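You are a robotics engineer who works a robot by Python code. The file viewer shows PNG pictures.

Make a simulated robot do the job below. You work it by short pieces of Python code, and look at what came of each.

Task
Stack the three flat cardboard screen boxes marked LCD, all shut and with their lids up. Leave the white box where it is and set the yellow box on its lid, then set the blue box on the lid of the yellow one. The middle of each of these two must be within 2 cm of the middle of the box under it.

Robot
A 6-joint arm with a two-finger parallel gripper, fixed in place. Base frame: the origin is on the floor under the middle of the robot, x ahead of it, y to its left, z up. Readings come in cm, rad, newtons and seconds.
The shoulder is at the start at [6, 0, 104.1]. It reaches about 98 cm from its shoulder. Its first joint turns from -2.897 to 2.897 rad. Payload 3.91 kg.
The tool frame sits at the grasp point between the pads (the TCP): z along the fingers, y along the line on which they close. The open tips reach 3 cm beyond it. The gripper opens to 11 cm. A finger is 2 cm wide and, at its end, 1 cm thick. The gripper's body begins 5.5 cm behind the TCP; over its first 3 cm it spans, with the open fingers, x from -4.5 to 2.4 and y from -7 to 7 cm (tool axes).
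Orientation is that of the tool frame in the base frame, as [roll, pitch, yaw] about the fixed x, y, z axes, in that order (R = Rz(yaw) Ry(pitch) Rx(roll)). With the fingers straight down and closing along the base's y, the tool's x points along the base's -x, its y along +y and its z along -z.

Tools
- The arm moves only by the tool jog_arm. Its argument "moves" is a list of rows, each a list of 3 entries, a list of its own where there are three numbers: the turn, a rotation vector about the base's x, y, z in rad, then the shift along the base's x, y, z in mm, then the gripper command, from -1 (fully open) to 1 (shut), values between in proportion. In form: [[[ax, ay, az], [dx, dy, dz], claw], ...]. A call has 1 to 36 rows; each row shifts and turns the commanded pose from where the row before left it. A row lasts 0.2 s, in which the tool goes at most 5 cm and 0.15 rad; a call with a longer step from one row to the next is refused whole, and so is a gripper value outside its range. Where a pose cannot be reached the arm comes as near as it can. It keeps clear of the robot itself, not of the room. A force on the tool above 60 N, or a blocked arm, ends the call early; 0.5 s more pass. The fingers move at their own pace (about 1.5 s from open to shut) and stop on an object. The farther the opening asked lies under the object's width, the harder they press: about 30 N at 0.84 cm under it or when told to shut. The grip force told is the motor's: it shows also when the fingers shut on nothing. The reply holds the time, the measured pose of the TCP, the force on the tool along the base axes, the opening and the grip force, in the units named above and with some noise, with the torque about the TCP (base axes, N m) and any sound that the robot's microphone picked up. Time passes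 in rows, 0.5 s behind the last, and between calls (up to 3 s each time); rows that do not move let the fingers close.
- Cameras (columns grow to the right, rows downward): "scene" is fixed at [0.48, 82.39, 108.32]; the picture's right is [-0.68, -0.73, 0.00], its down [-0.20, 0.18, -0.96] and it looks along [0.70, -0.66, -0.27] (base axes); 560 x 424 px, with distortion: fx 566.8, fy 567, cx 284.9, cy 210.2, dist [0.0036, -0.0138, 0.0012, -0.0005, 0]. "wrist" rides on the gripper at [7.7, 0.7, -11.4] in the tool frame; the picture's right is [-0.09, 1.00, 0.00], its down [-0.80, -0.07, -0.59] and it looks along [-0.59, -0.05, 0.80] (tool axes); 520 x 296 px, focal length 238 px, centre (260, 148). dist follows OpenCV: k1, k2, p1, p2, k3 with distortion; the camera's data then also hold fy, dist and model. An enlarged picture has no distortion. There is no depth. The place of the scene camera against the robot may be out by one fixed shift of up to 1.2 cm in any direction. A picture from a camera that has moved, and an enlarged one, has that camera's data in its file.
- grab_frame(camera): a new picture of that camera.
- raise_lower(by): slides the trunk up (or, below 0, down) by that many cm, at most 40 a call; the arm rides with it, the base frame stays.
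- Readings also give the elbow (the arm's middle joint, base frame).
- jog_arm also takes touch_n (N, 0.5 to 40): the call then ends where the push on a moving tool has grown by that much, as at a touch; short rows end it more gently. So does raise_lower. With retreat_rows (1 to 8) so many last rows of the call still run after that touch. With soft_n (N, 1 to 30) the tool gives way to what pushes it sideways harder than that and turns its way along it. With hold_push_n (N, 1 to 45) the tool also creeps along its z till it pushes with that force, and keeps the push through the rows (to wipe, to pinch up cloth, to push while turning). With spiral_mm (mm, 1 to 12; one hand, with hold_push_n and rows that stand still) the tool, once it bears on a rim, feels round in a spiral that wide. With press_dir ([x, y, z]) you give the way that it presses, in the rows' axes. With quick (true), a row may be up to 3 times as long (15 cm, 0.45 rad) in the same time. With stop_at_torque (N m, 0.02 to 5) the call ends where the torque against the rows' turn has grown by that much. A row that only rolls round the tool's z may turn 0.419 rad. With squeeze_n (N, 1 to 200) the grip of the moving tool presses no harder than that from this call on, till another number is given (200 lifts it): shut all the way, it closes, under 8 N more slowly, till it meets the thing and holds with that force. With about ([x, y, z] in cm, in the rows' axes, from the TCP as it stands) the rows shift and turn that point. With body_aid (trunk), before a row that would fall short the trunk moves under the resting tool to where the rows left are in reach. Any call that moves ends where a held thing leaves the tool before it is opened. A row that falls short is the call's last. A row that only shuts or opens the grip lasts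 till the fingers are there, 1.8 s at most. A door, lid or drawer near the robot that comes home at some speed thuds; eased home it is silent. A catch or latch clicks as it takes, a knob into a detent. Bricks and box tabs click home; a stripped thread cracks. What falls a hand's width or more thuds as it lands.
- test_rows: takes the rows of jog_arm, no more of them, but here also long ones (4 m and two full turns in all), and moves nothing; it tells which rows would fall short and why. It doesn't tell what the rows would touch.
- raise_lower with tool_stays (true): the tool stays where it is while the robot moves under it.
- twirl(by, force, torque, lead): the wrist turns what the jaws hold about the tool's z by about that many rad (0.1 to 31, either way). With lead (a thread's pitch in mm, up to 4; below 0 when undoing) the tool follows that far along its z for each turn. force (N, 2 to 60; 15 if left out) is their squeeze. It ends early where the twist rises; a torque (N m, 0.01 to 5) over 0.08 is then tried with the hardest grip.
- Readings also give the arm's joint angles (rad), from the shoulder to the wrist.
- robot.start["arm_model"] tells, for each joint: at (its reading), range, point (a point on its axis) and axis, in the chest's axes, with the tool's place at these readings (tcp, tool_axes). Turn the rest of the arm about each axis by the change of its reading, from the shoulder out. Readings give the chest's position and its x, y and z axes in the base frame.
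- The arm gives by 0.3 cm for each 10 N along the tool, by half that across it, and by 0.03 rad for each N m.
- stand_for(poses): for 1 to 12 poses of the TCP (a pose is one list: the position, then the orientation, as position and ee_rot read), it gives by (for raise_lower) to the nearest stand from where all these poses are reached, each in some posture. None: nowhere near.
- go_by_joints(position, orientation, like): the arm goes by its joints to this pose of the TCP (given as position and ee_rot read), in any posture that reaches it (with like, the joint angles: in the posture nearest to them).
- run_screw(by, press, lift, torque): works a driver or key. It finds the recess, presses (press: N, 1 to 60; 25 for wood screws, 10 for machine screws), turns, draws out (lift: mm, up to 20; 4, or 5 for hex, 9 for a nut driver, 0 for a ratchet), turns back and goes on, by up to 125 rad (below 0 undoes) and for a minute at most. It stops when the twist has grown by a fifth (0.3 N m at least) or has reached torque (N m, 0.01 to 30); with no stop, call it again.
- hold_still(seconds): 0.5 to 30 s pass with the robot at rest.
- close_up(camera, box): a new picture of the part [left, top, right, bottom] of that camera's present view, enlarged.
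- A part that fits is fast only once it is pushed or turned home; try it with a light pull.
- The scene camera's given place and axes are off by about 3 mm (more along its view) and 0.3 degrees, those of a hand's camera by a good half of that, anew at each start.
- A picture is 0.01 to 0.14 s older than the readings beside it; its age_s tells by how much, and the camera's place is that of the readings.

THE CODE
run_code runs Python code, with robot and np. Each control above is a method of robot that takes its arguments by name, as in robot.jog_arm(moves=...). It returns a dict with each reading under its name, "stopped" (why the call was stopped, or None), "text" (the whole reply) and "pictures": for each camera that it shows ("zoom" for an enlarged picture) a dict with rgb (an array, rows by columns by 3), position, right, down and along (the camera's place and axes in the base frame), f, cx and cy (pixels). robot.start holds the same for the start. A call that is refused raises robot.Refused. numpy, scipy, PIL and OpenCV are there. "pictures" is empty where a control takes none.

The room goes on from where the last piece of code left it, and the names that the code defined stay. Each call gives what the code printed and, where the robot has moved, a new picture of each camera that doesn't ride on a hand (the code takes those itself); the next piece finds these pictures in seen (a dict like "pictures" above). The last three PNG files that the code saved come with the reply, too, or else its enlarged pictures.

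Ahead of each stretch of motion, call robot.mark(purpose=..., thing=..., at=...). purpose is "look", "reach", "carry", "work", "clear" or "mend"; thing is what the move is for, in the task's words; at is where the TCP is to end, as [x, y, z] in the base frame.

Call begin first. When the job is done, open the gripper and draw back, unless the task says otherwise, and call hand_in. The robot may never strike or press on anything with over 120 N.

Request:
begin()

```text
The code runs in /workdir/runs/start0.
time: 0.0
position: [55.44, -12.83, 97.42]
ee_rot: [-3.14, 0.001, -3.141]
contact_force: [0.0, 0.2, 0.5]
ft_torque: [0.0, 0.0, 0.01]
finger_gap: 11.04
grip_force: 0.1
joint angles: [0.255, 0.435, 0.0, 1.834, 0.0, 0.873, -0.255]
elbow: [25.44, -4.98, 138.82]
trunk travel left (down, up): [-46.6, 14.4]
chest position: [0.14, -0.05, 104.09]
chest axes: [[1.0, 0.0004, -0.0002], [-0.0004, 1.0, 0.0], [0.0002, 0.0, 1.0]]
at 0 s; pictures: scene
```

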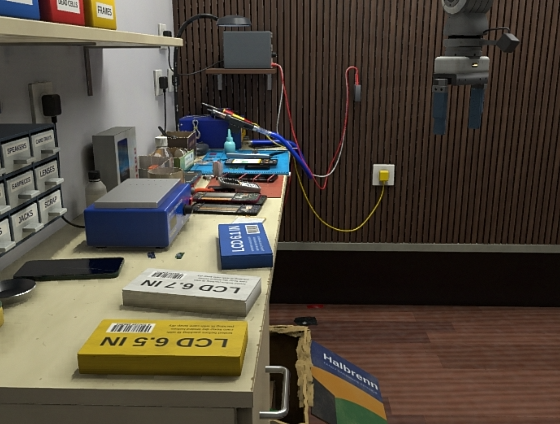

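```python
from PIL import Image
import json
s=robot.start
print({k:v for k,v in s.items() if k not in('pictures',)})
for k,v in s['pictures'].items(): print(k,{a:b for a,b in v.items() if a!='rgb'})
w=robot.grab_frame(camera='wrist')['pictures']['wrist']
print({a:b for a,b in w.items() if a!='rgb'})
Image.fromarray(w['rgb']).resize((1040,592)).save('w0.png')
z=robot.close_up(camera='scene',box=[50,200,310,400])['pictures']['zoom']
print({a:b for a,b in z.items() if a!='rgb'}, z['rgb'].shape)
Image.fromarray(z['rgb']).save('z0.png')
```

```text
{'stopped': None, 'text': 'time: 0.0\nposition: [55.44, -12.83, 97.42]\nee_rot: [-3.14, 0.001, -3.141]\ncontact_force: [0.0, 0.2, 0.5]\nft_torque: [0.0, 0.0, 0.01]\nfinger_gap: 11.04\ngrip_force: 0.1\njoint angles: [0.255, 0.435, 0.0, 1.834, 0.0, 0.873, -0.255]\nelbow: [25.44, -4.98, 138.82]\ntrunk travel left (down, up): [-46.6, 14.4]\nchest position: [0.14, -0.05, 104.09]\nchest axes: [[1.0, 0.0004, -0.0002], [-0.0004, 1.0, 0.0], [0.0002, 0.0, 1.0]]', 'time': 0.0, 'position': [55.44, -12.83, 97.42], 'ee_rot': [-3.14, 0.001, -3.141], 'contact_force': [0.0, 0.2, 0.5], 'ft_torque': [0.0, 0.0, 0.01], 'finger_gap': 11.04, 'grip_force': 0.1, 'joint angles': [0.255, 0.435, 0.0, 1.834, 0.0, 0.873, -0.255], 'elbow': [25.44, -4.98, 138.82], 'trunk travel left (down, up)': [-46.6, 14.4], 'chest position': [0.14, -0.05, 104.09], 'chest axes': [[1.0, 0.0004, -0.0002], [-0.0004, 1.0, 0.0], [0.0002, 0.0, 1.0]], 'arm_model': {'at': [0.25412, 0.43476, 0.0, 1.83382, 0.0, 0.87301, -0.25447], 'range': [[-2.86234, 2.86234], [-1.46608, 2.05949], [0.0, 0.0], [0.03491, 2.56563], [-2.86234, 2.86234], [-2.00713, 2.00713], [-3.00197, 3.00197]], 'point': [[5.99, 0.0, -15.98], [5.98, 0.0, 0.02], [10.87, -1.27, 10.9], [25.6, -5.1, 34.71], [36.74, -7.99, 30.0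], [55.4, -12.83, 13.84], [55.4, -12.83, 6.84]], 'axis': [[0.0002, 0.0, -1.0], [0.2513, 0.9679, 0.0], [0.0, 0.0, 0.0], [0.2513, 0.9679, 0.0], [0.7418, -0.1926, -0.6424], [0.2513, 0.9679, 0.0], [0.0002, 0.0, -1.0]], 'slides': [False, False, False, False, False, False, False], 'tcp': [55.4, -12.83, -6.66], 'tool_axes': [[-1.0, -0.0004, -0.0002], [-0.0004, 1.0, 0.0], [0.0002, 0.0, -1.0]]}}
scene {'position': array([  0.48,  82.39, 108.32]), 'right': array([-0.6816, -0.7317,  0.    ]), 'down': array([-0.1975,  0.184 , -0.9629]), 'along': array([ 0.7045, -0.6563, -0.2699]), 'f': 566.8, 'cx': 284.9, 'cy': 210.2, 'fy': 567.0, 'dist': array([ 0.0036, -0.0138,  0.0012, -0.0005,  0.    ]), 'model': 'radial', 'age_s': 0.027}
wrist {'position': array([ 47.73, -12.17, 108.81]), 'right': array([8.750e-02, 9.962e-01, 3.000e-04]), 'down': array([ 0.8009, -0.0705,  0.5946]), 'along': array([ 0.5923, -0.0519, -0.804 ]), 'f': 238.5, 'cx': 260.0, 'cy': 148.0, 'age_s': 0.014}
{'position': array([ 47.73, -12.17, 108.81]), 'right': array([8.750e-02, 9.962e-01, 3.000e-04]), 'down': array([ 0.8009, -0.0705,  0.5946]), 'along': array([ 0.5923, -0.0519, -0.804 ]), 'f': 238.5, 'cx': 260.0, 'cy': 148.0, 'age_s': 0.014}
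{'position': array([  0.48,  82.39, 108.32]), 'right': array([-0.6816, -0.7317,  0.    ]), 'down': array([-0.1975,  0.184 , -0.9629]), 'along': array([ 0.7045, -0.6563, -0.2699]), 'f': 1191.8, 'cx': 500.2, 'cy': 21.6, 'age_s': 0.027} (420, 560, 3)
at 0 s; pictures: w0.png, z0.png
```

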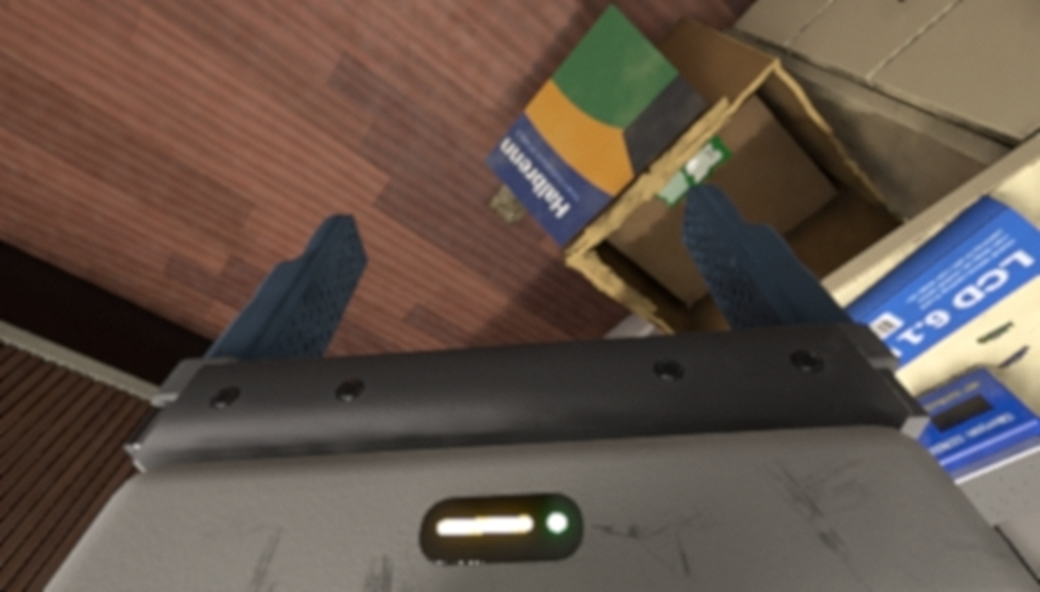

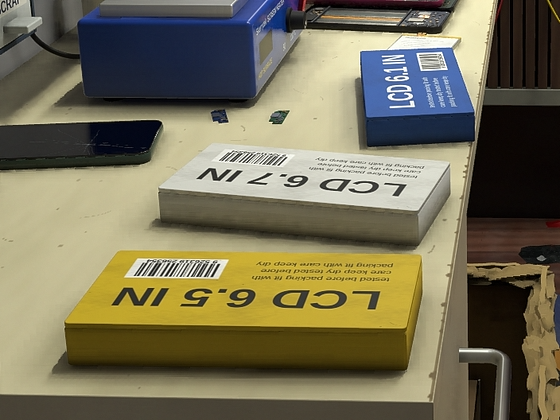

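```python
Z={}
def cu(name,cam,box,scale=2):
    z=robot.close_up(camera=cam,box=box)['pictures']['zoom']
    Z[name]=z
    im=Image.fromarray(z['rgb']); im.resize((im.width*scale,im.height*scale),Image.BICUBIC).save(name+'.png')
    print(name,z['rgb'].shape,z['f'],z['cx'],z['cy'])
    return z
cu('sb','scene',[200,205,293,275])
cu('wb','wrist',[400,80,520,200])
cu('sw','scene',[110,230,275,355])
```

```text
sb (420, 560, 3) 3402.2 510.1 31.1
wb (296, 520, 3) 588.3 -121.3 167.7
sw (420, 560, 3) 1907.0 590.4 -66.5
at 0 s; pictures: sb.png, wb.png, sw.png
```

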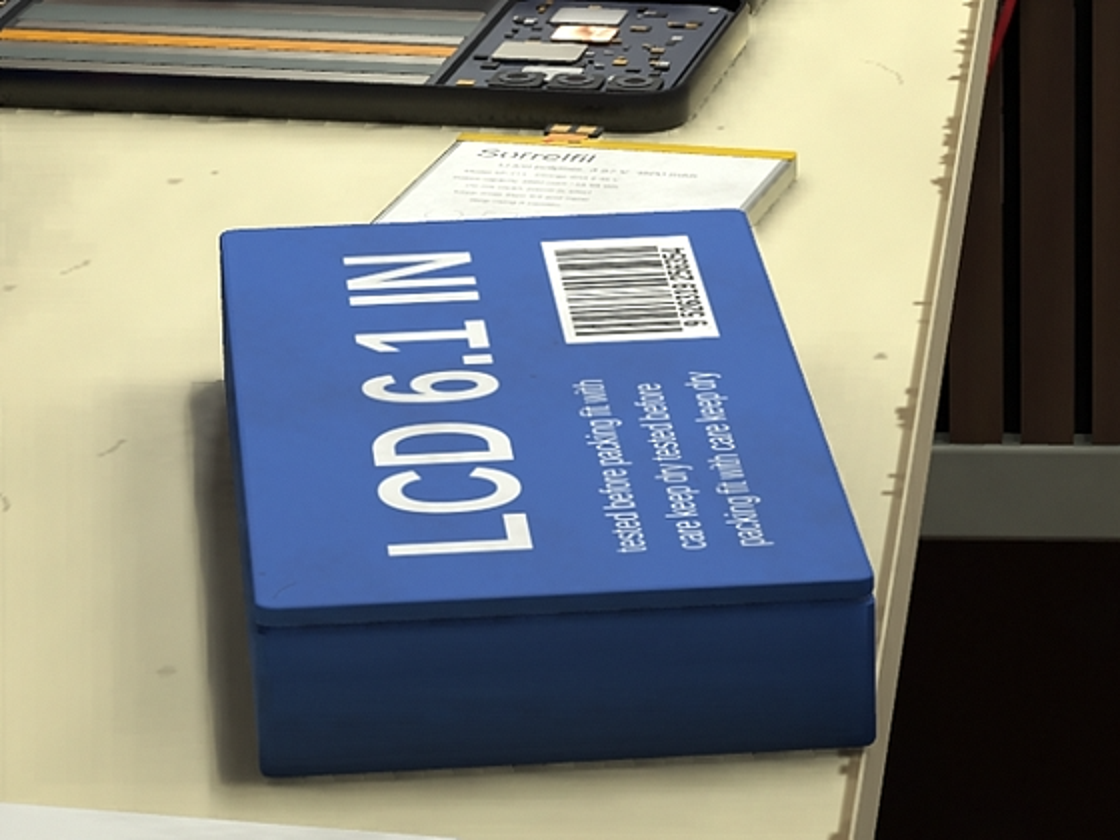

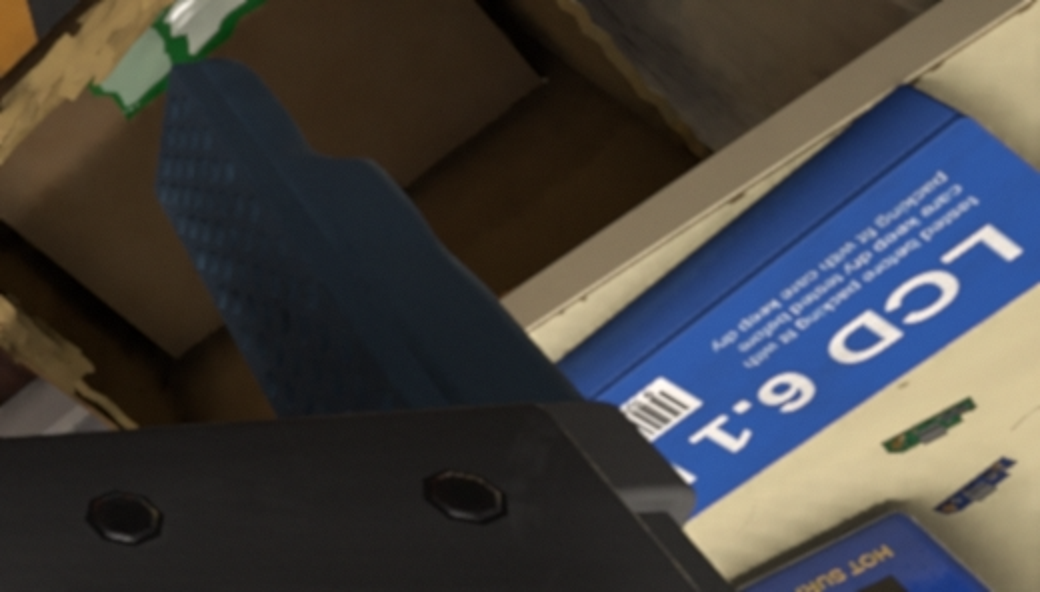

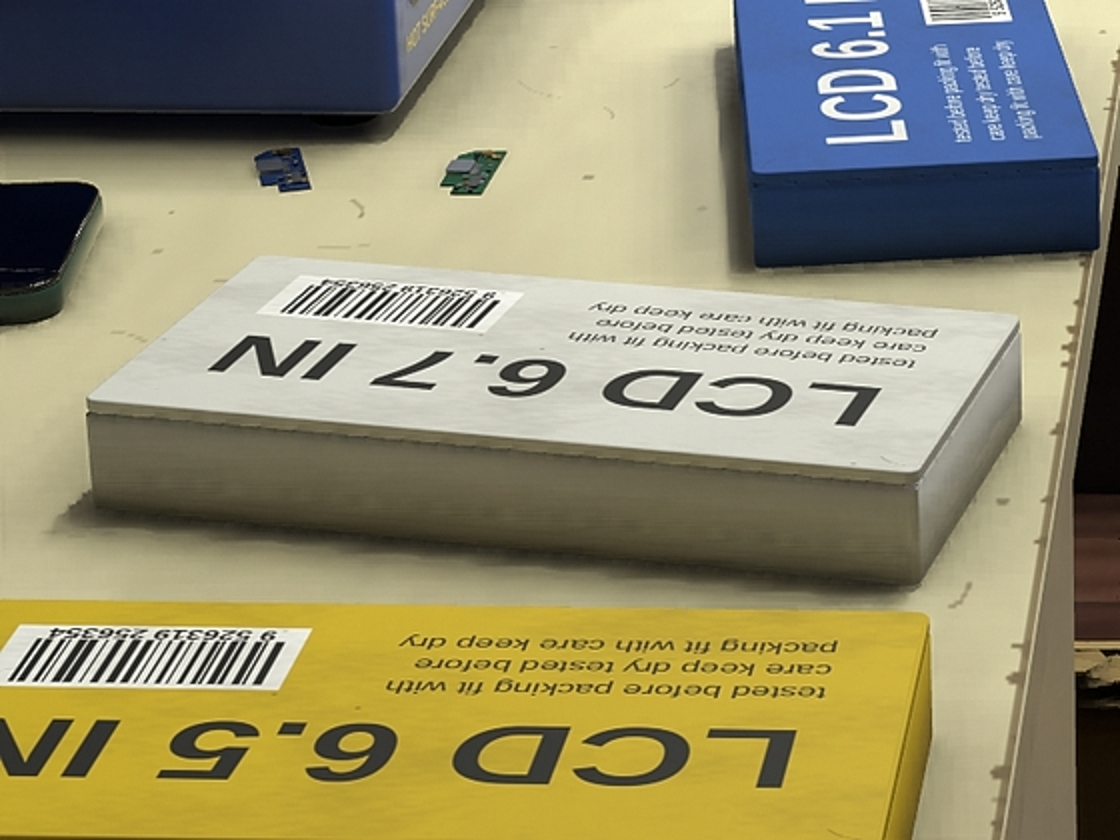

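```python
def ray(z,u,v,s=2):
    u=(u+0.5)/s-0.5; v=(v+0.5)/s-0.5
    d=np.array(z['along'])+np.array(z['right'])*(u-z['cx'])/z['f']+np.array(z['down'])*(v-z['cy'])/z['f']
    return np.array(z['position'],float),d/np.linalg.norm(d)
def tri(*rs):
    A=np.zeros((3,3));b=np.zeros(3)
    for o,d in rs:
        M=np.eye(3)-np.outer(d,d);A+=M;b+=M@o
    p=np.linalg.solve(A,b)
    return p,[round(float(np.linalg.norm(np.cross(p-o,d))),2) for o,d in rs]
def onz(r,h):
    o,d=r; return o+d*(h-o[2])/d[2]
def proj(z,p,s=2):
    q=np.array(p)-z['position']; w=q@z['along']
    return ((z['cx']+z['f']*(q@z['right'])/w+.5)*s-.5,(z['cy']+z['f']*(q@z['down'])/w+.5)*s-.5)
np.set_printoptions(precision=2,suppress=True)
for n,a,pa,pb in [('top','sb',(872,578),(965,116)),('bot','sb',(875,742),(907,84)),('L','sb',(531,550),(988,224)),('bar','sb',(719,336),(661,376)),('bar2','sb',(567,343),(702,403)),('green','sw',(473,173),(930,427)),('bluechip','sw',(283,170),(975,487))]:
    print(n,tri(ray(Z[a],*pa),ray(Z['wb'],*pb)))
cu('sy','scene',[70,275,260,417])
cu('sall','scene',[0,80,300,305])
```

```text
top (array([66.93, 23.25, 75.92]), [0.06, 0.06])
bot (array([66.91, 23.28, 73.55]), [0.0, 0.0])
L (array([71.03, 26.  , 75.92]), [0.07, 0.07])
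bar (array([76.65, 17.73, 75.91]), [0.07, 0.07])
bar2 (array([78.04, 19.64, 75.91]), [0.04, 0.04])
green (array([82.41, 31.55, 73.41]), [0.03, 0.03])
bluechip (array([86.04, 35.09, 73.4 ]), [0.04, 0.04])
sy (420, 560, 3) 1672.7 633.3 -190.0
sall (420, 560, 3) 1057.9 531.6 243.2
at 0 s; pictures: sy.png, sall.png
```

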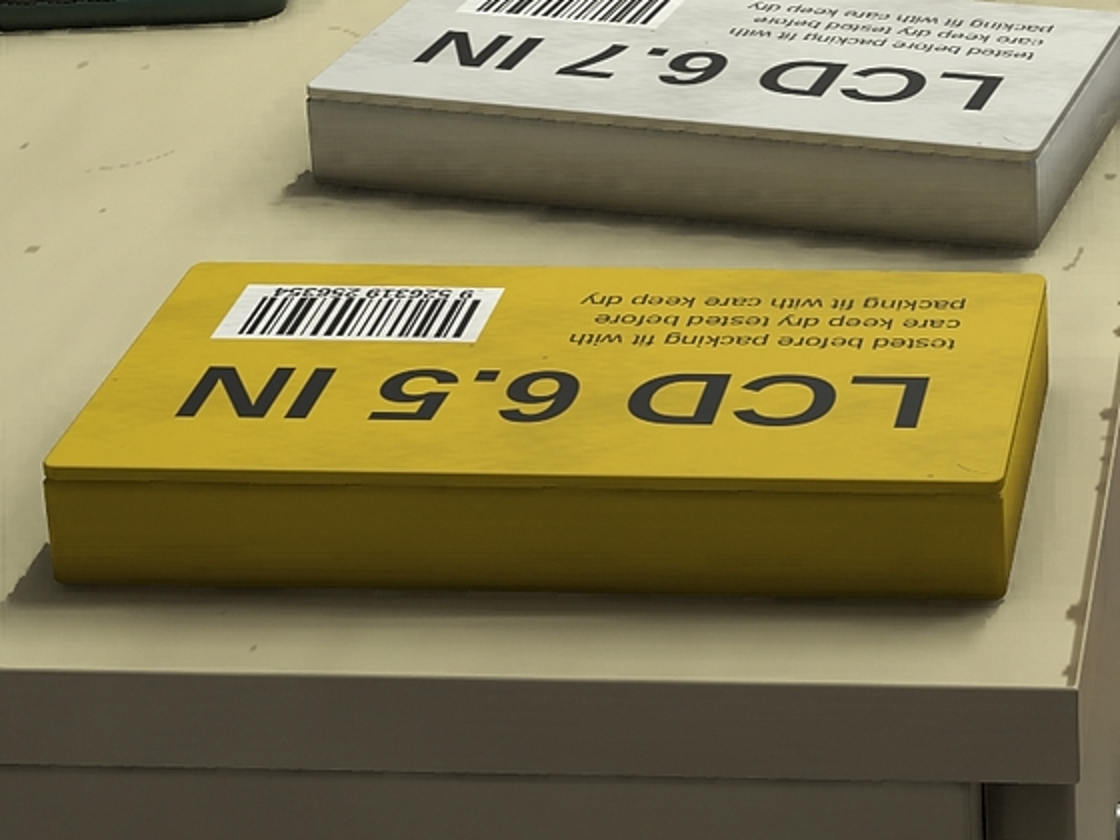

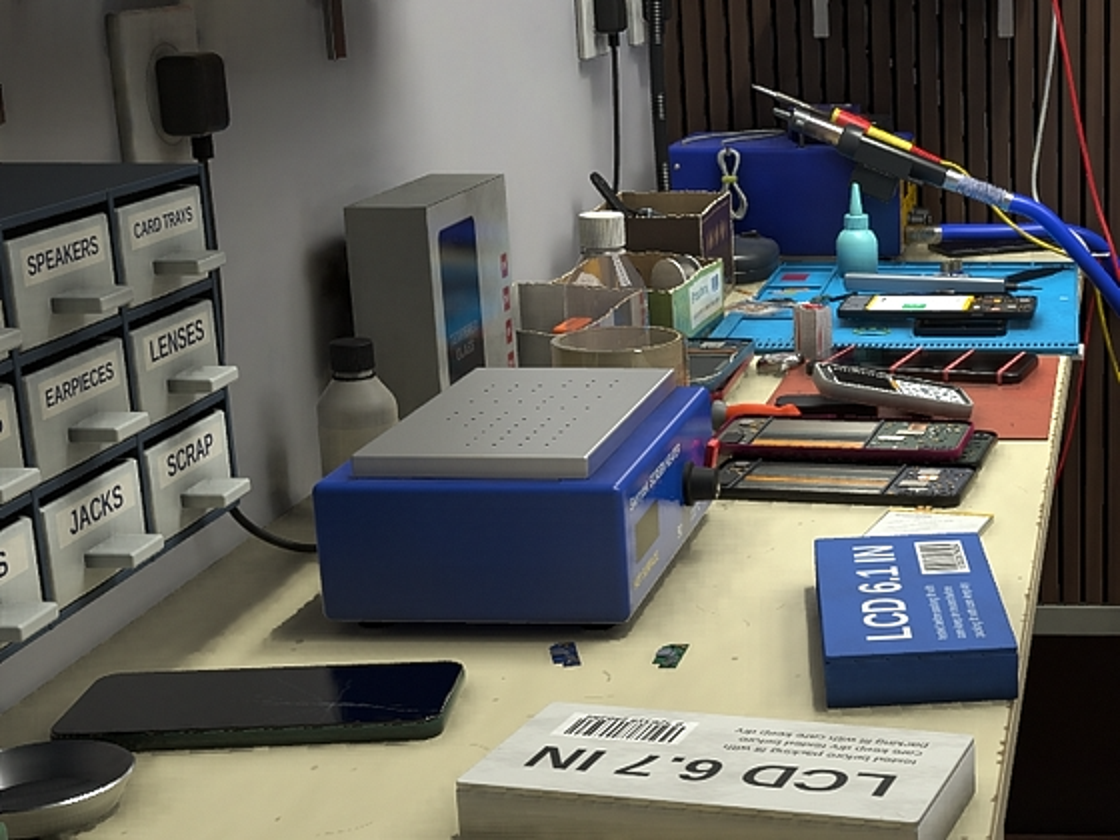

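```python
T=73.35
def height(z,top,bot):
    pb=onz(ray(z,*bot),T); o,d=ray(z,*top)
    t=((pb-o)[:2]@d[:2])/(d[:2]@d[:2]); return (o+t*d)[2]-T
print('blue',height(Z['sb'],(257,606),(262,778)),height(Z['sb'],(872,578),(875,745)))
print('yel',height(Z['sy'],(44,464),(56,585)),height(Z['sy'],(1003,482),(1005,602)))
print('wh',height(Z['sw'],(87,401),(94,508)),height(Z['sw'],(918,474),(921,587)))
def rect(z,pts,h):
    P=np.array([onz(ray(z,*p),h) for p in pts]); print(P)
    for i in range(4):
        e=P[(i+1)%4]-P[i]; print('  len %.2f ang %.1f'%(np.linalg.norm(e),np.degrees(np.arctan2(e[1],e[0]))))
    print('  centre',P.mean(0)); return P
PB=rect(Z['sb'],[(255,607),(874,578),(745,208),(219,230)],75.92)
PY=rect(Z['sy'],[(42,465),(1004,483),(1047,274),(192,262)],75.92)
PW=rect(Z['sw'],[(85,401),(920,475),(1021,315),(258,254)],75.92)
print('table edge',[onz(ray(Z['sy'],*p),T) for p in [(0,668),(1078,688),(1118,330)]])
```

```text
blue 2.5300386103939303 2.485410116529337
yel 2.5765835198969285 2.541020674260267
wh 2.451944496706858 2.494684573094929
[[71.96 30.16 75.92]
 [67.04 23.17 75.92]
 [81.67 12.93 75.92]
 [86.56 19.97 75.92]]
  len 8.55 ang -125.2
  len 17.87 ang -35.0
  len 8.57 ang 55.3
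  len 17.80 ang 145.1
  centre [76.81 21.56 75.92]
[[57.59 60.8  75.92]
 [44.7  47.92 75.92]
 [50.76 41.91 75.92]
 [63.61 54.88 75.92]]
  len 18.22 ang -135.0
  len 8.53 ang -44.7
  len 18.26 ang 45.3
  len 8.43 ang 135.5
  centre [54.17 51.38 75.92]
[[70.37 48.74 75.92]
 [55.57 38.23 75.92]
 [60.56 31.28 75.92]
 [75.38 41.79 75.92]]
  len 18.15 ang -144.6
  len 8.55 ang -54.3
  len 18.16 ang 35.3
  len 8.56 ang 125.8
  centre [65.47 40.01 75.92]
table edge [array([55.61, 62.71, 73.35]), array([41.68, 48.69, 73.35]), array([51.59, 39.27, 73.35])]
at 0 s; pictures: none, as the robot has not moved
```

```python
from scipy.spatial.transform import Rotation as Rot
def Rtool(deg): return Rot.from_euler('z',deg,degrees=True)*Rot.from_euler('xyz',[np.pi,0,np.pi])
p0=np.array(s['position'])
W=[([54.17,51.38,86],45.1),([54.17,51.38,76.8],45.1),([54.17,51.38,83],45.1),([65.47,40.01,83],35.3),([65.47,40.01,79.3],35.3),([65.47,40.01,86],35.3),([76.81,21.56,86],-35),([76.81,21.56,76.8],-35),([76.81,21.56,86],-35),([65.47,40.01,86],35.3),([65.47,40.01,81.8],35.3),([60,34,96],35.3)]
rows=[];pp=p0;aa=0
for p,a in W:
    rows.append([[0,0,float(np.radians(a-aa))],list(map(float,(np.array(p)-pp)*10)),-1]);pp=np.array(p);aa=a
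print(robot.test_rows(moves=rows)['text'])
print('hot plate corners',[onz(ray(Z['sall'],*p),T+0.5) for p in [(628,622),(326,620),(712,500)]])
cu('sg','scene',[400,20,540,145])
```

```text
every row is in reach
hot plate corners [array([87.05, 31.02, 73.85]), array([97.45, 41.75, 73.85]), array([102.51,  15.72,  73.85])]
sg (420, 560, 3) 1898.4 -341.0 638.5
at 0 s; pictures: scene, sg.png
```

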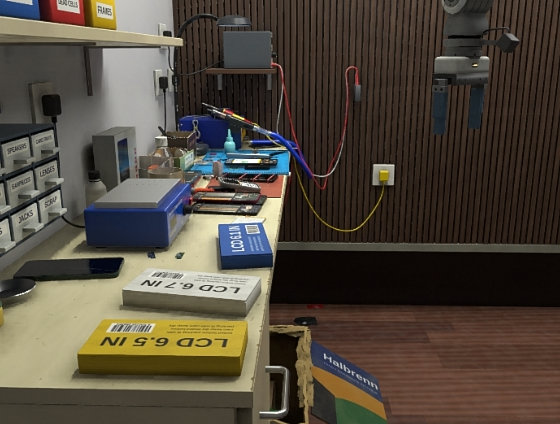

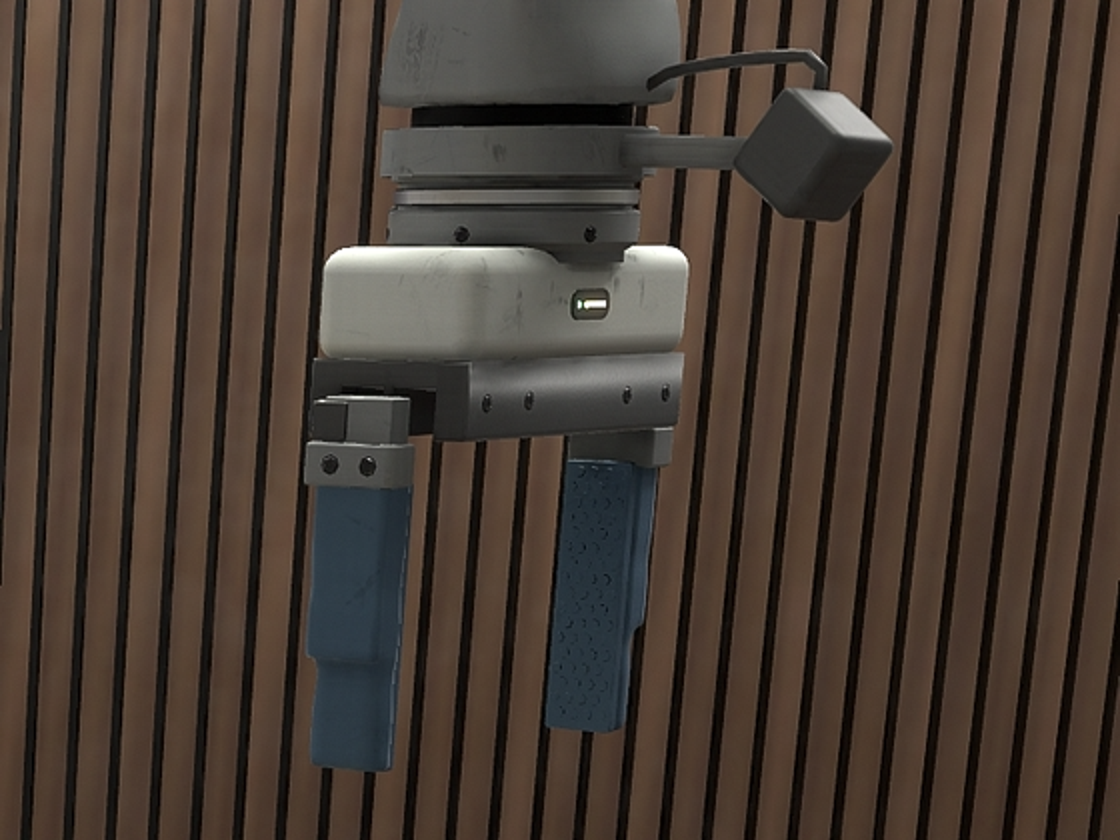

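```python
for dx in(-1,1):
    for dy in(-5.52,5.52,6.52): print(dx,dy,np.array(proj(Z['sg'],[55.44+dx,-12.83+dy,94.42])))
last=dict(s)
def brief(r):
    print({k:r.get(k) for k in('stopped','time','position','ee_rot','contact_force','ft_torque','finger_gap','grip_force')})
def plan(ctrl,deg,claw,vmax=4.2,turn=(0,1),nmin=4):
    # Bezier path from the present pose through control points, eased
    from math import comb
    P=[np.array(last['position'],float)]+[np.array(c,float) for c in ctrl]; n=len(P)-1
    t=np.linspace(0,1,400)[:,None]
    C=sum(comb(n,i)*t**i*(1-t)**(n-i)*P[i] for i in range(n+1))
    L=np.r_[0,np.cumsum(np.linalg.norm(np.diff(C,axis=0),axis=1))]
    rv=(Rtool(deg)*Rot.from_euler('xyz',last['ee_rot']).inv()).as_rotvec() if deg is not None else np.zeros(3)
    for N in range(nmin,37):
        u=np.linspace(0,1,N+1); f=0.2*u+0.8*(1-np.cos(np.pi*u))/2
        Q=np.stack([np.interp(f*L[-1],L,C[:,k]) for k in range(3)],1)
        g=np.clip((f-turn[0])/(turn[1]-turn[0]),0,1)
        if np.linalg.norm(np.diff(Q,axis=0),axis=1).max()<=vmax and np.diff(g).max()*np.linalg.norm(rv)<=0.14: break
    rows=[[list(map(float,rv*(g[i+1]-g[i]))),list(map(float,(Q[i+1]-Q[i])*10)),claw] for i in range(N)]
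    return rows,Q
def jog(rows,**k):
    global last
    last=robot.jog_arm(moves=rows,**k); print(last['text']); return last
rows,Q=plan([[54.17,48,93],[54.17,51.38,86]],45.1,-1)
print(len(rows),robot.test_rows(moves=rows)['text'])
robot.mark(purpose='reach',thing='yellow box',at=[54.17,51.38,76.8])
jog(rows)
def wr(name):
    w=robot.grab_frame(camera='wrist')['pictures']['wrist']; Z[name]=w
    Image.fromarray(w['rgb']).resize((1040,592),Image.BICUBIC).save(name+'.png')
wr('w1')
cu('w1a','wrist',[110,0,410,171]); cu('w1b','wrist',[0,0,300,171])
```

```text
-1 -5.52 [618.3  721.12]
-1 5.52 [407.11 757.7 ]
-1 6.52 [386.47 761.28]
1 -5.52 [554.18 714.57]
1 5.52 [341.36 750.18]
1 6.52 [320.58 753.66]
23 every row is in reach
time: 5.2
position: [54.19, 51.31, 85.92]
ee_rot: [3.141, -0.003, -2.356]
contact_force: [0.5, 0.3, -0.1]
ft_torque: [0.01, 0.01, -0.02]
finger_gap: 11.04
grip_force: 0.1
joint angles: [-0.817, 1.037, 0.0, 1.044, 0.0, 1.065, 0.033]
elbow: [31.04, 26.33, 121.14]
joints allow a turn about the tool's z of: [2.967, -2.967]
trunk travel left (down, up): [-46.6, 14.4]
chest position: [0.14, -0.05, 104.09]
chest axes: [[1.0, 0.0004, -0.0001], [-0.0004, 1.0, 0.0], [0.0001, 0.0, 1.0]]
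w1a (296, 520, 3) 412.9 260.0 256.2
w1b (296, 520, 3) 412.9 450.1 256.2
at 5 s; pictures: scene, w1.png, w1a.png, w1b.png
```

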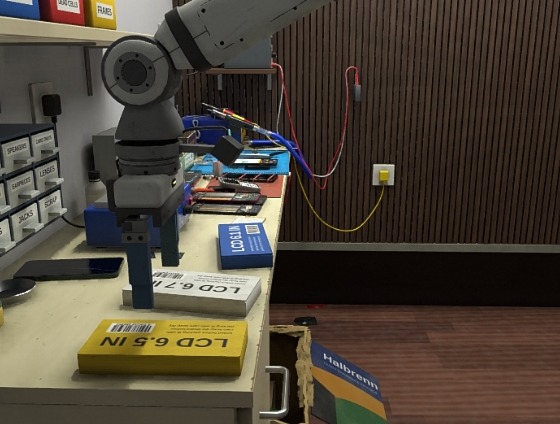

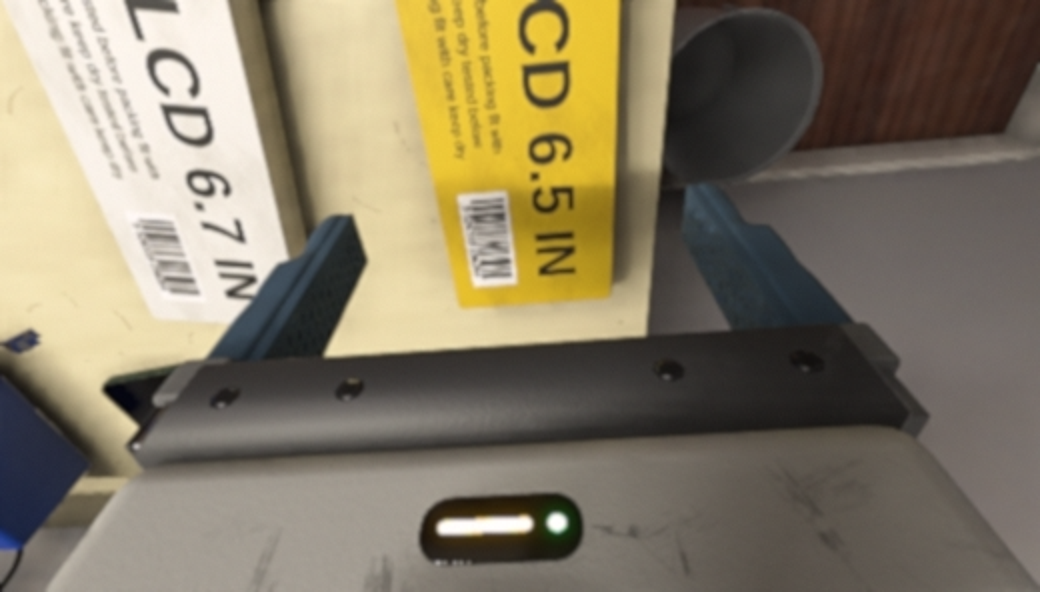

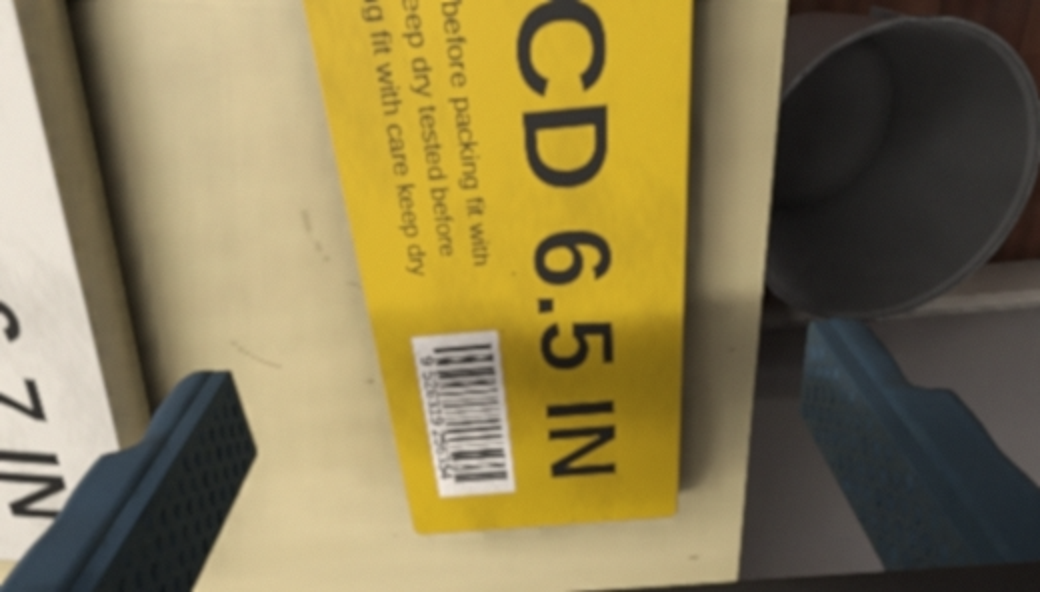

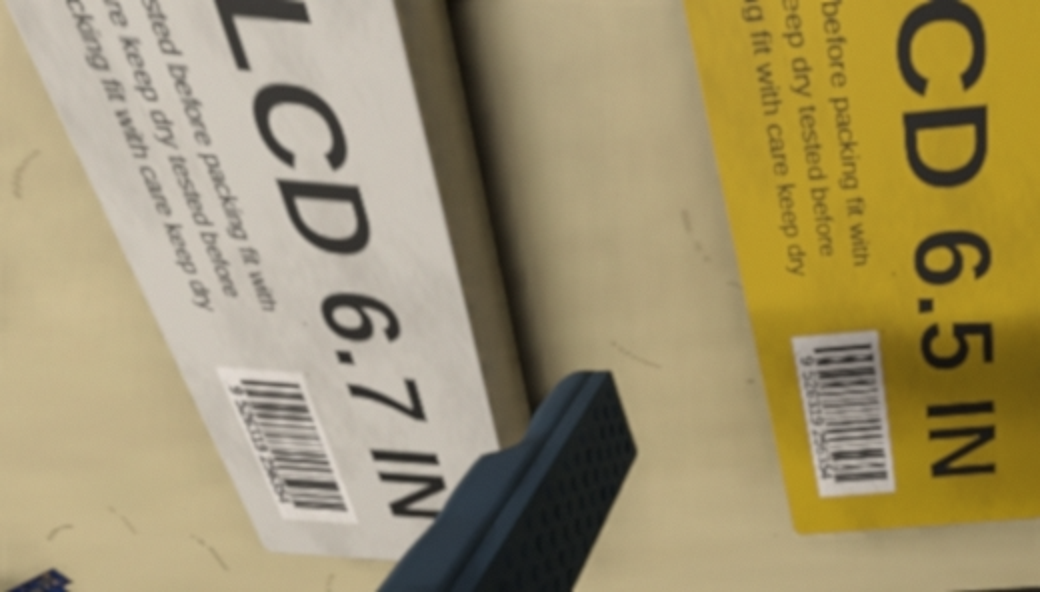

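```python
M=[('sy',(42,465),'w1a',(678,515)),('sy',(192,262),'w1a',(415,535)),('sy',(210,338),'w1a',(515,491)),('sy',(248,284),'w1a',(439,497)),('sy',(505,288),'w1a',(411,337)),('sy',(481,342),'w1a',(497,330)),
('sw',(258,254),'w1b',(266,552)),('sw',(524,293),'w1b',(217,366)),('sw',(486,333),'w1b',(302,372)),('sw',(257,314),'w1b',(357,523)),('sw',(300,275),'w1b',(284,519)),
('sb',(872,578),'wb',(965,116)),('sb',(531,550),'wb',(988,224)),('sb',(719,336),'wb',(661,376)),('sb',(567,343),'wb',(702,403))]
for a,pa,b,pb in M: print(a,tri(ray(Z[a],*pa),ray(Z[b],*pb)), onz(ray(Z[a],*pa),75.92))
cu('sg2','scene',[90,215,230,320])
Rm=Rot.from_euler('xyz',last['ee_rot']).as_matrix()
for dx in(-1,1):
    for dy in(-5.52,6.52): print(dx,dy,np.array(proj(Z['sg2'],last['position']+Rm@[dx,dy,3])))
```

```text
sy (array([57.52, 60.66, 75.77]), [0.2, 0.2]) [57.59 60.8  75.92]
sy (array([63.88, 54.6 , 75.6 ]), [0.2, 0.2]) [63.61 54.88 75.92]
sy (array([60.24, 55.97, 75.71]), [0.18, 0.18]) [60.16 56.16 75.92]
sy (array([62.03, 54.25, 75.67]), [0.18, 0.18]) [61.85 54.49 75.92]
sy (array([58.08, 50.36, 75.72]), [0.23, 0.23]) [58.01 50.63 75.92]
sy (array([56.28, 52.03, 75.78]), [0.17, 0.17]) [56.25 52.22 75.92]
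sw (array([76.47, 41.05, 75.32]), [0.16, 0.16]) [75.38 41.79 75.92]
sw (array([69.72, 38.02, 75.52]), [0.23, 0.23]) [69.17 38.63 75.92]
sw (array([68.3 , 39.98, 75.54]), [0.21, 0.21]) [67.77 40.54 75.92]
sw (array([73.03, 43.05, 75.41]), [0.15, 0.15]) [72.17 43.66 75.92]
sw (array([74.43, 41.12, 75.41]), [0.16, 0.16]) [73.57 41.75 75.92]
sb (array([66.93, 23.25, 75.92]), [0.06, 0.06]) [67.06 23.19 75.92]
sb (array([71.03, 26.  , 75.92]), [0.07, 0.07]) [71.18 25.93 75.92]
sb (array([76.65, 17.73, 75.91]), [0.07, 0.07]) [76.79 17.66 75.92]
sb (array([78.04, 19.64, 75.91]), [0.04, 0.04]) [78.12 19.6  75.92]
sg2 (420, 560, 3) 2269.0 779.4 -19.0
-1 -5.52 [614.59 390.24]
-1 6.52 [395.87 724.38]
1 -5.52 [742.55 391.51]
1 6.52 [548.8 726.3]
at 5 s; pictures: sg2.png
```

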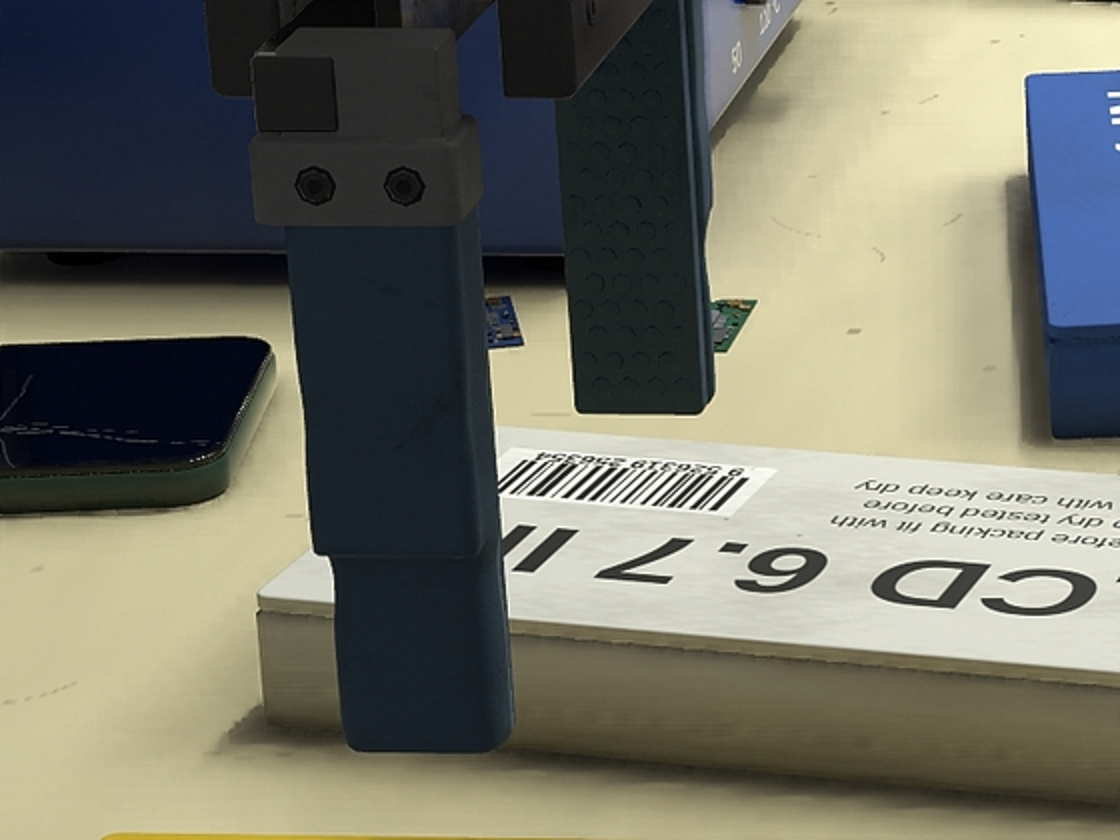

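```python
from scipy.optimize import least_squares
pose0=(np.array(s['position']),Rot.from_euler('xyz',s['ee_rot']).as_matrix())
pose1=(np.array(last['position']),Rm)
POSE={'wb':pose0,'w1a':pose1,'w1b':pose1,'w1':pose1}
def cam(n,x):
    z=dict(Z[n])
    if n in POSE:
        Rt=POSE[n][1]; dp=Rt@x[6:9]; dr=Rt@x[9:12]
    else: dp=x[0:3]; dr=x[3:6]
    R=Rot.from_rotvec(dr).as_matrix()
    z['position']=z['position']+dp
    for k in('right','down','along'): z[k]=R@z[k]
    return z
F=[('sg2',pose1,[0,-5.52,3],(638,413)),('sg2',pose1,[0,6.52,3],(420,751)),('sg',pose0,[0,-5.52,3],(578,729)),('sg',pose0,[0,6.52,3],(343,770)),
   ('w1a',pose1,[-1,-5.52,3],(257,452)),('w1a',pose1,[1,-5.52,3],(231,371)),('w1a',pose1,[-1,5.52,3],(801,404)),('w1a',pose1,[1,5.52,3],(810,320))]
def perp(r,p):
    o,d=r; return np.cross(p-o,d)
def res(x):
    out=[x[0:3]/0.7,x[3:6]/0.005,x[6:9]/0.18,x[9:12]/0.003]
    for i,(a,pa,b,pb) in enumerate(M):
        p=np.r_[x[13+2*i:15+2*i],x[12]]
        out+=[perp(ray(cam(a,x),*pa),p)/0.08,perp(ray(cam(b,x),*pb),p)/0.1]
    for n,(p,R),t,px in F: out.append(perp(ray(cam(n,x),*px),p+R@t)/0.08)
    return np.concatenate(out)
x0=np.r_[np.zeros(12),75.9,np.concatenate([onz(ray(Z[a],*pa),75.92)[:2] for a,pa,b,pb in M])]
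sol=least_squares(res,x0); X=sol.x
print(X[:3],X[3:6]*57.3,X[6:9],X[9:12]*57.3,'lid',X[12],'rms',np.sqrt(np.mean(sol.fun**2)),'sd lid',np.sqrt(np.linalg.inv(sol.jac.T@sol.jac)[12,12]))
H=X[12]
PB=rect(cam('sb',X),[(255,607),(874,578),(745,208),(219,230)],H)
PY=rect(cam('sy',X),[(42,465),(1004,483),(1047,274),(192,262)],H)
PW=rect(cam('sw',X),[(85,401),(920,475),(1021,315),(258,254)],H)
for px in[(303,0),(415,535),(693,0),(678,515)]: print(Rm.T@(onz(ray(cam('w1a',X),*px),H)-pose1[0]))
```

```text
[ 0.1  -0.8  -0.02] [-0.12 -0.04  0.06] [-0.02  0.13 -0.  ] [-0.07 -0.01  0.05] lid 76.36314554831718 rms 0.30286212127926315 sd lid 0.08151047319120422
[[71.48 29.84 76.36]
 [66.63 22.89 76.36]
 [81.23 12.68 76.36]
 [86.04 19.7  76.36]]
  len 8.48 ang -124.9
  len 17.82 ang -35.0
  len 8.51 ang 55.6
  len 17.74 ang 145.1
  centre [76.35 21.28 76.36]
[[57.08 60.23 76.36]
 [44.37 47.47 76.36]
 [50.4  41.51 76.36]
 [63.07 54.38 76.36]]
  len 18.01 ang -134.9
  len 8.47 ang -44.7
  len 18.06 ang 45.4
  len 8.37 ang 135.7
  centre [53.73 50.9  76.36]
[[69.8  48.29 76.36]
 [55.18 37.86 76.36]
 [60.16 30.96 76.36]
 [74.8  41.39 76.36]]
  len 17.95 ang -144.5
  len 8.51 ang -54.2
  len 17.98 ang 35.5
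  len 8.52 ang 126.0
  centre [64.99 39.62 76.36]
[ 6.41 -4.19  9.57]
[-8.39 -4.18  9.53]
[5.65 4.28 9.58]
[-8.34  4.27  9.53]
at 5 s; pictures: none, as the robot has not moved
```

```python
T=H-2.5; ZG=T+3.5
cY=PY.mean(0);cW=PW.mean(0);cB=PB.mean(0)
robot.mark(purpose='reach',thing='yellow box',at=[float(cY[0]),float(cY[1]),float(ZG)])
rows,Q=plan([[cY[0],cY[1],82],[cY[0],cY[1],ZG]],45.2,-1,vmax=2.2)
rows+=[[[0,0,0],[0,0,0],1]]
jog(rows,squeeze_n=15)
cu('g1','scene',[70,260,270,410]); wr('w2')
```

```text
time: 8.2
position: [53.65, 50.98, 77.48]
ee_rot: [-3.141, 0.002, -2.347]
contact_force: [1.1, 0.8, 1.2]
ft_torque: [-0.05, 0.03, -0.01]
finger_gap: 8.45
grip_force: 13.0
joint angles: [-0.819, 1.143, 0.0, 1.075, 0.0, 0.922, 0.026]
elbow: [31.93, 27.5, 117.06]
joints allow a turn about the tool's z of: [2.967, -2.967]
trunk travel left (down, up): [-46.6, 14.4]
chest position: [0.13, -0.05, 104.09]
chest axes: [[1.0, 0.0003, -0.0001], [-0.0003, 1.0, 0.0], [0.0001, 0.0, 1.0]]
g1 (420, 560, 3) 1588.9 601.6 -139.2
at 8 s; pictures: scene, g1.png, w2.png
```

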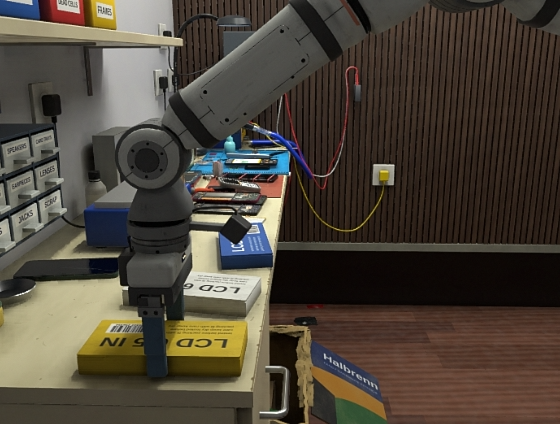

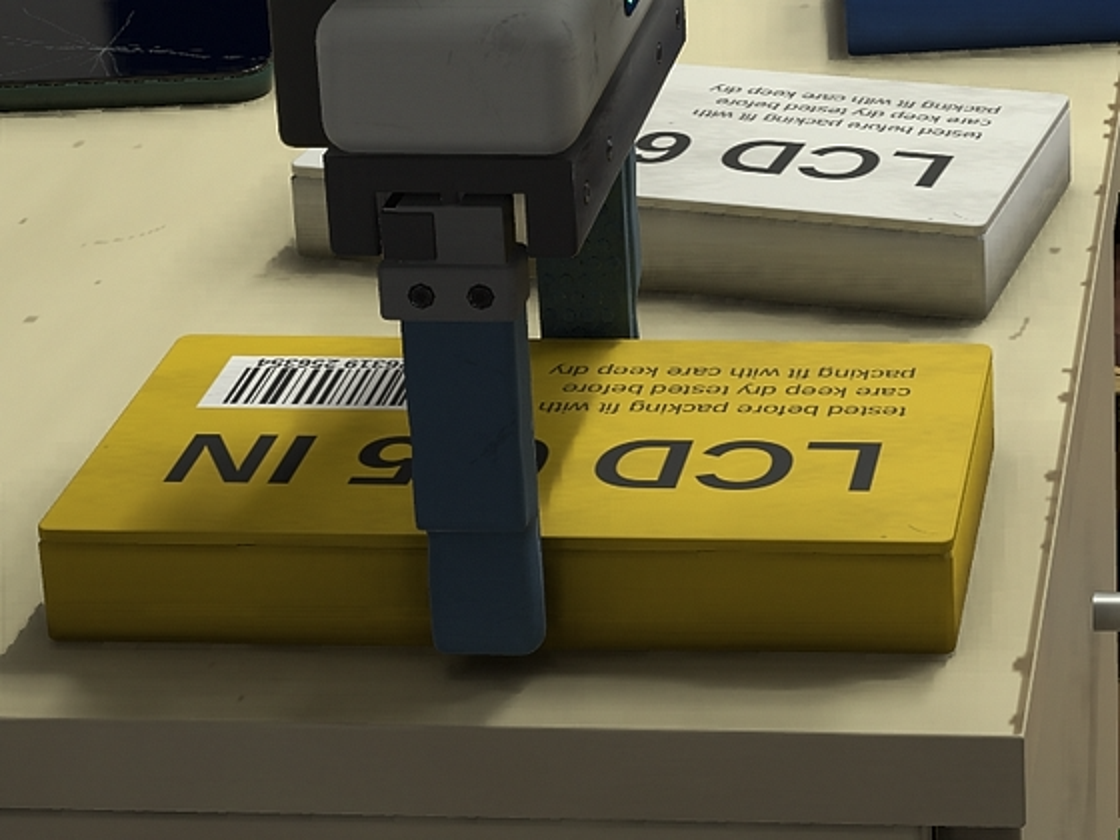

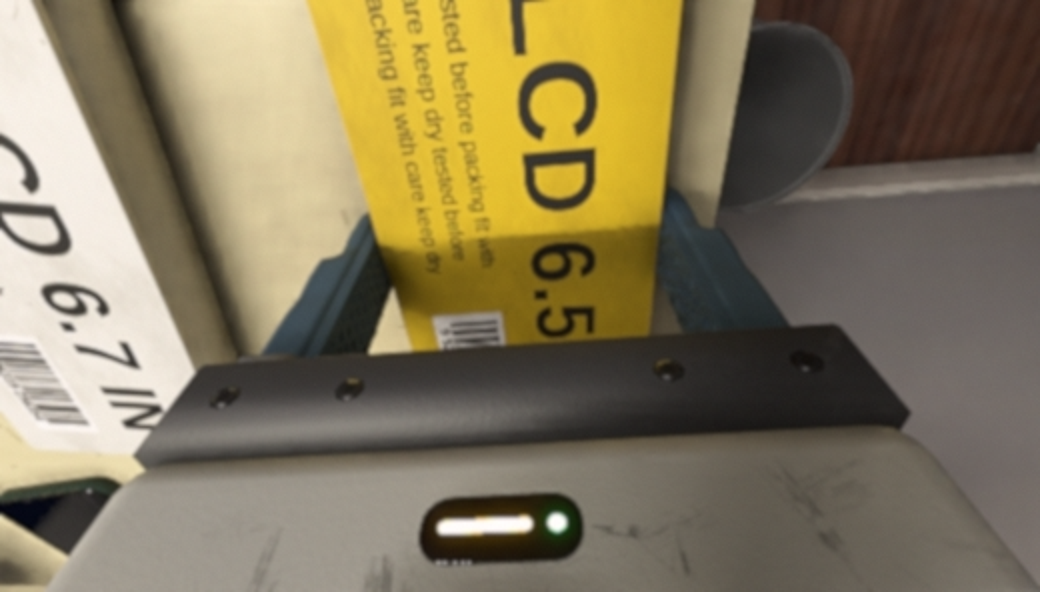

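```python
zg=last['position'][2]
rows,Q=plan([[cY[0],cY[1],zg+8.5],[cW[0],cW[1],zg+8.5],[cW[0],cW[1],zg+3.4]],35.6,1,vmax=2.8,turn=(0.15,0.85))
print(Q)
robot.mark(purpose='carry',thing='yellow box',at=[float(cW[0]),float(cW[1]),float(zg+2.5)])
jog(rows)
cu('g2','scene',[110,220,275,345]); wr('w3')
```

```text
[[53.65 50.98 77.48]
 [53.69 50.94 78.21]
 [53.92 50.71 79.55]
 [54.63 50.   81.23]
 [55.93 48.69 82.76]
 [57.68 46.94 83.82]
 [59.62 45.   84.32]
 [61.52 43.09 84.27]
 [63.18 41.44 83.72]
 [64.37 40.24 82.74]
 [64.91 39.7  81.6 ]
 [64.99 39.62 80.88]]
time: 10.9
position: [64.95, 39.45, 80.68]
ee_rot: [3.141, 0.002, -2.528]
contact_force: [0.1, -0.2, -0.5]
ft_torque: [0.01, 0.03, -0.03]
finger_gap: 8.44
grip_force: 13.2
joint angles: [-0.59, 1.121, 0.0, 1.023, 0.0, 0.998, -0.024]
elbow: [37.31, 21.04, 118.06]
joints allow a turn about the tool's z of: [2.967, -2.967]
trunk travel left (down, up): [-46.6, 14.4]
chest position: [0.14, -0.05, 104.09]
chest axes: [[1.0, 0.0002, -0.0002], [-0.0002, 1.0, 0.0], [0.0002, 0.0, 1.0]]
g2 (420, 560, 3) 1907.0 590.5 -32.9
at 11 s; pictures: scene, g2.png, w3.png
```

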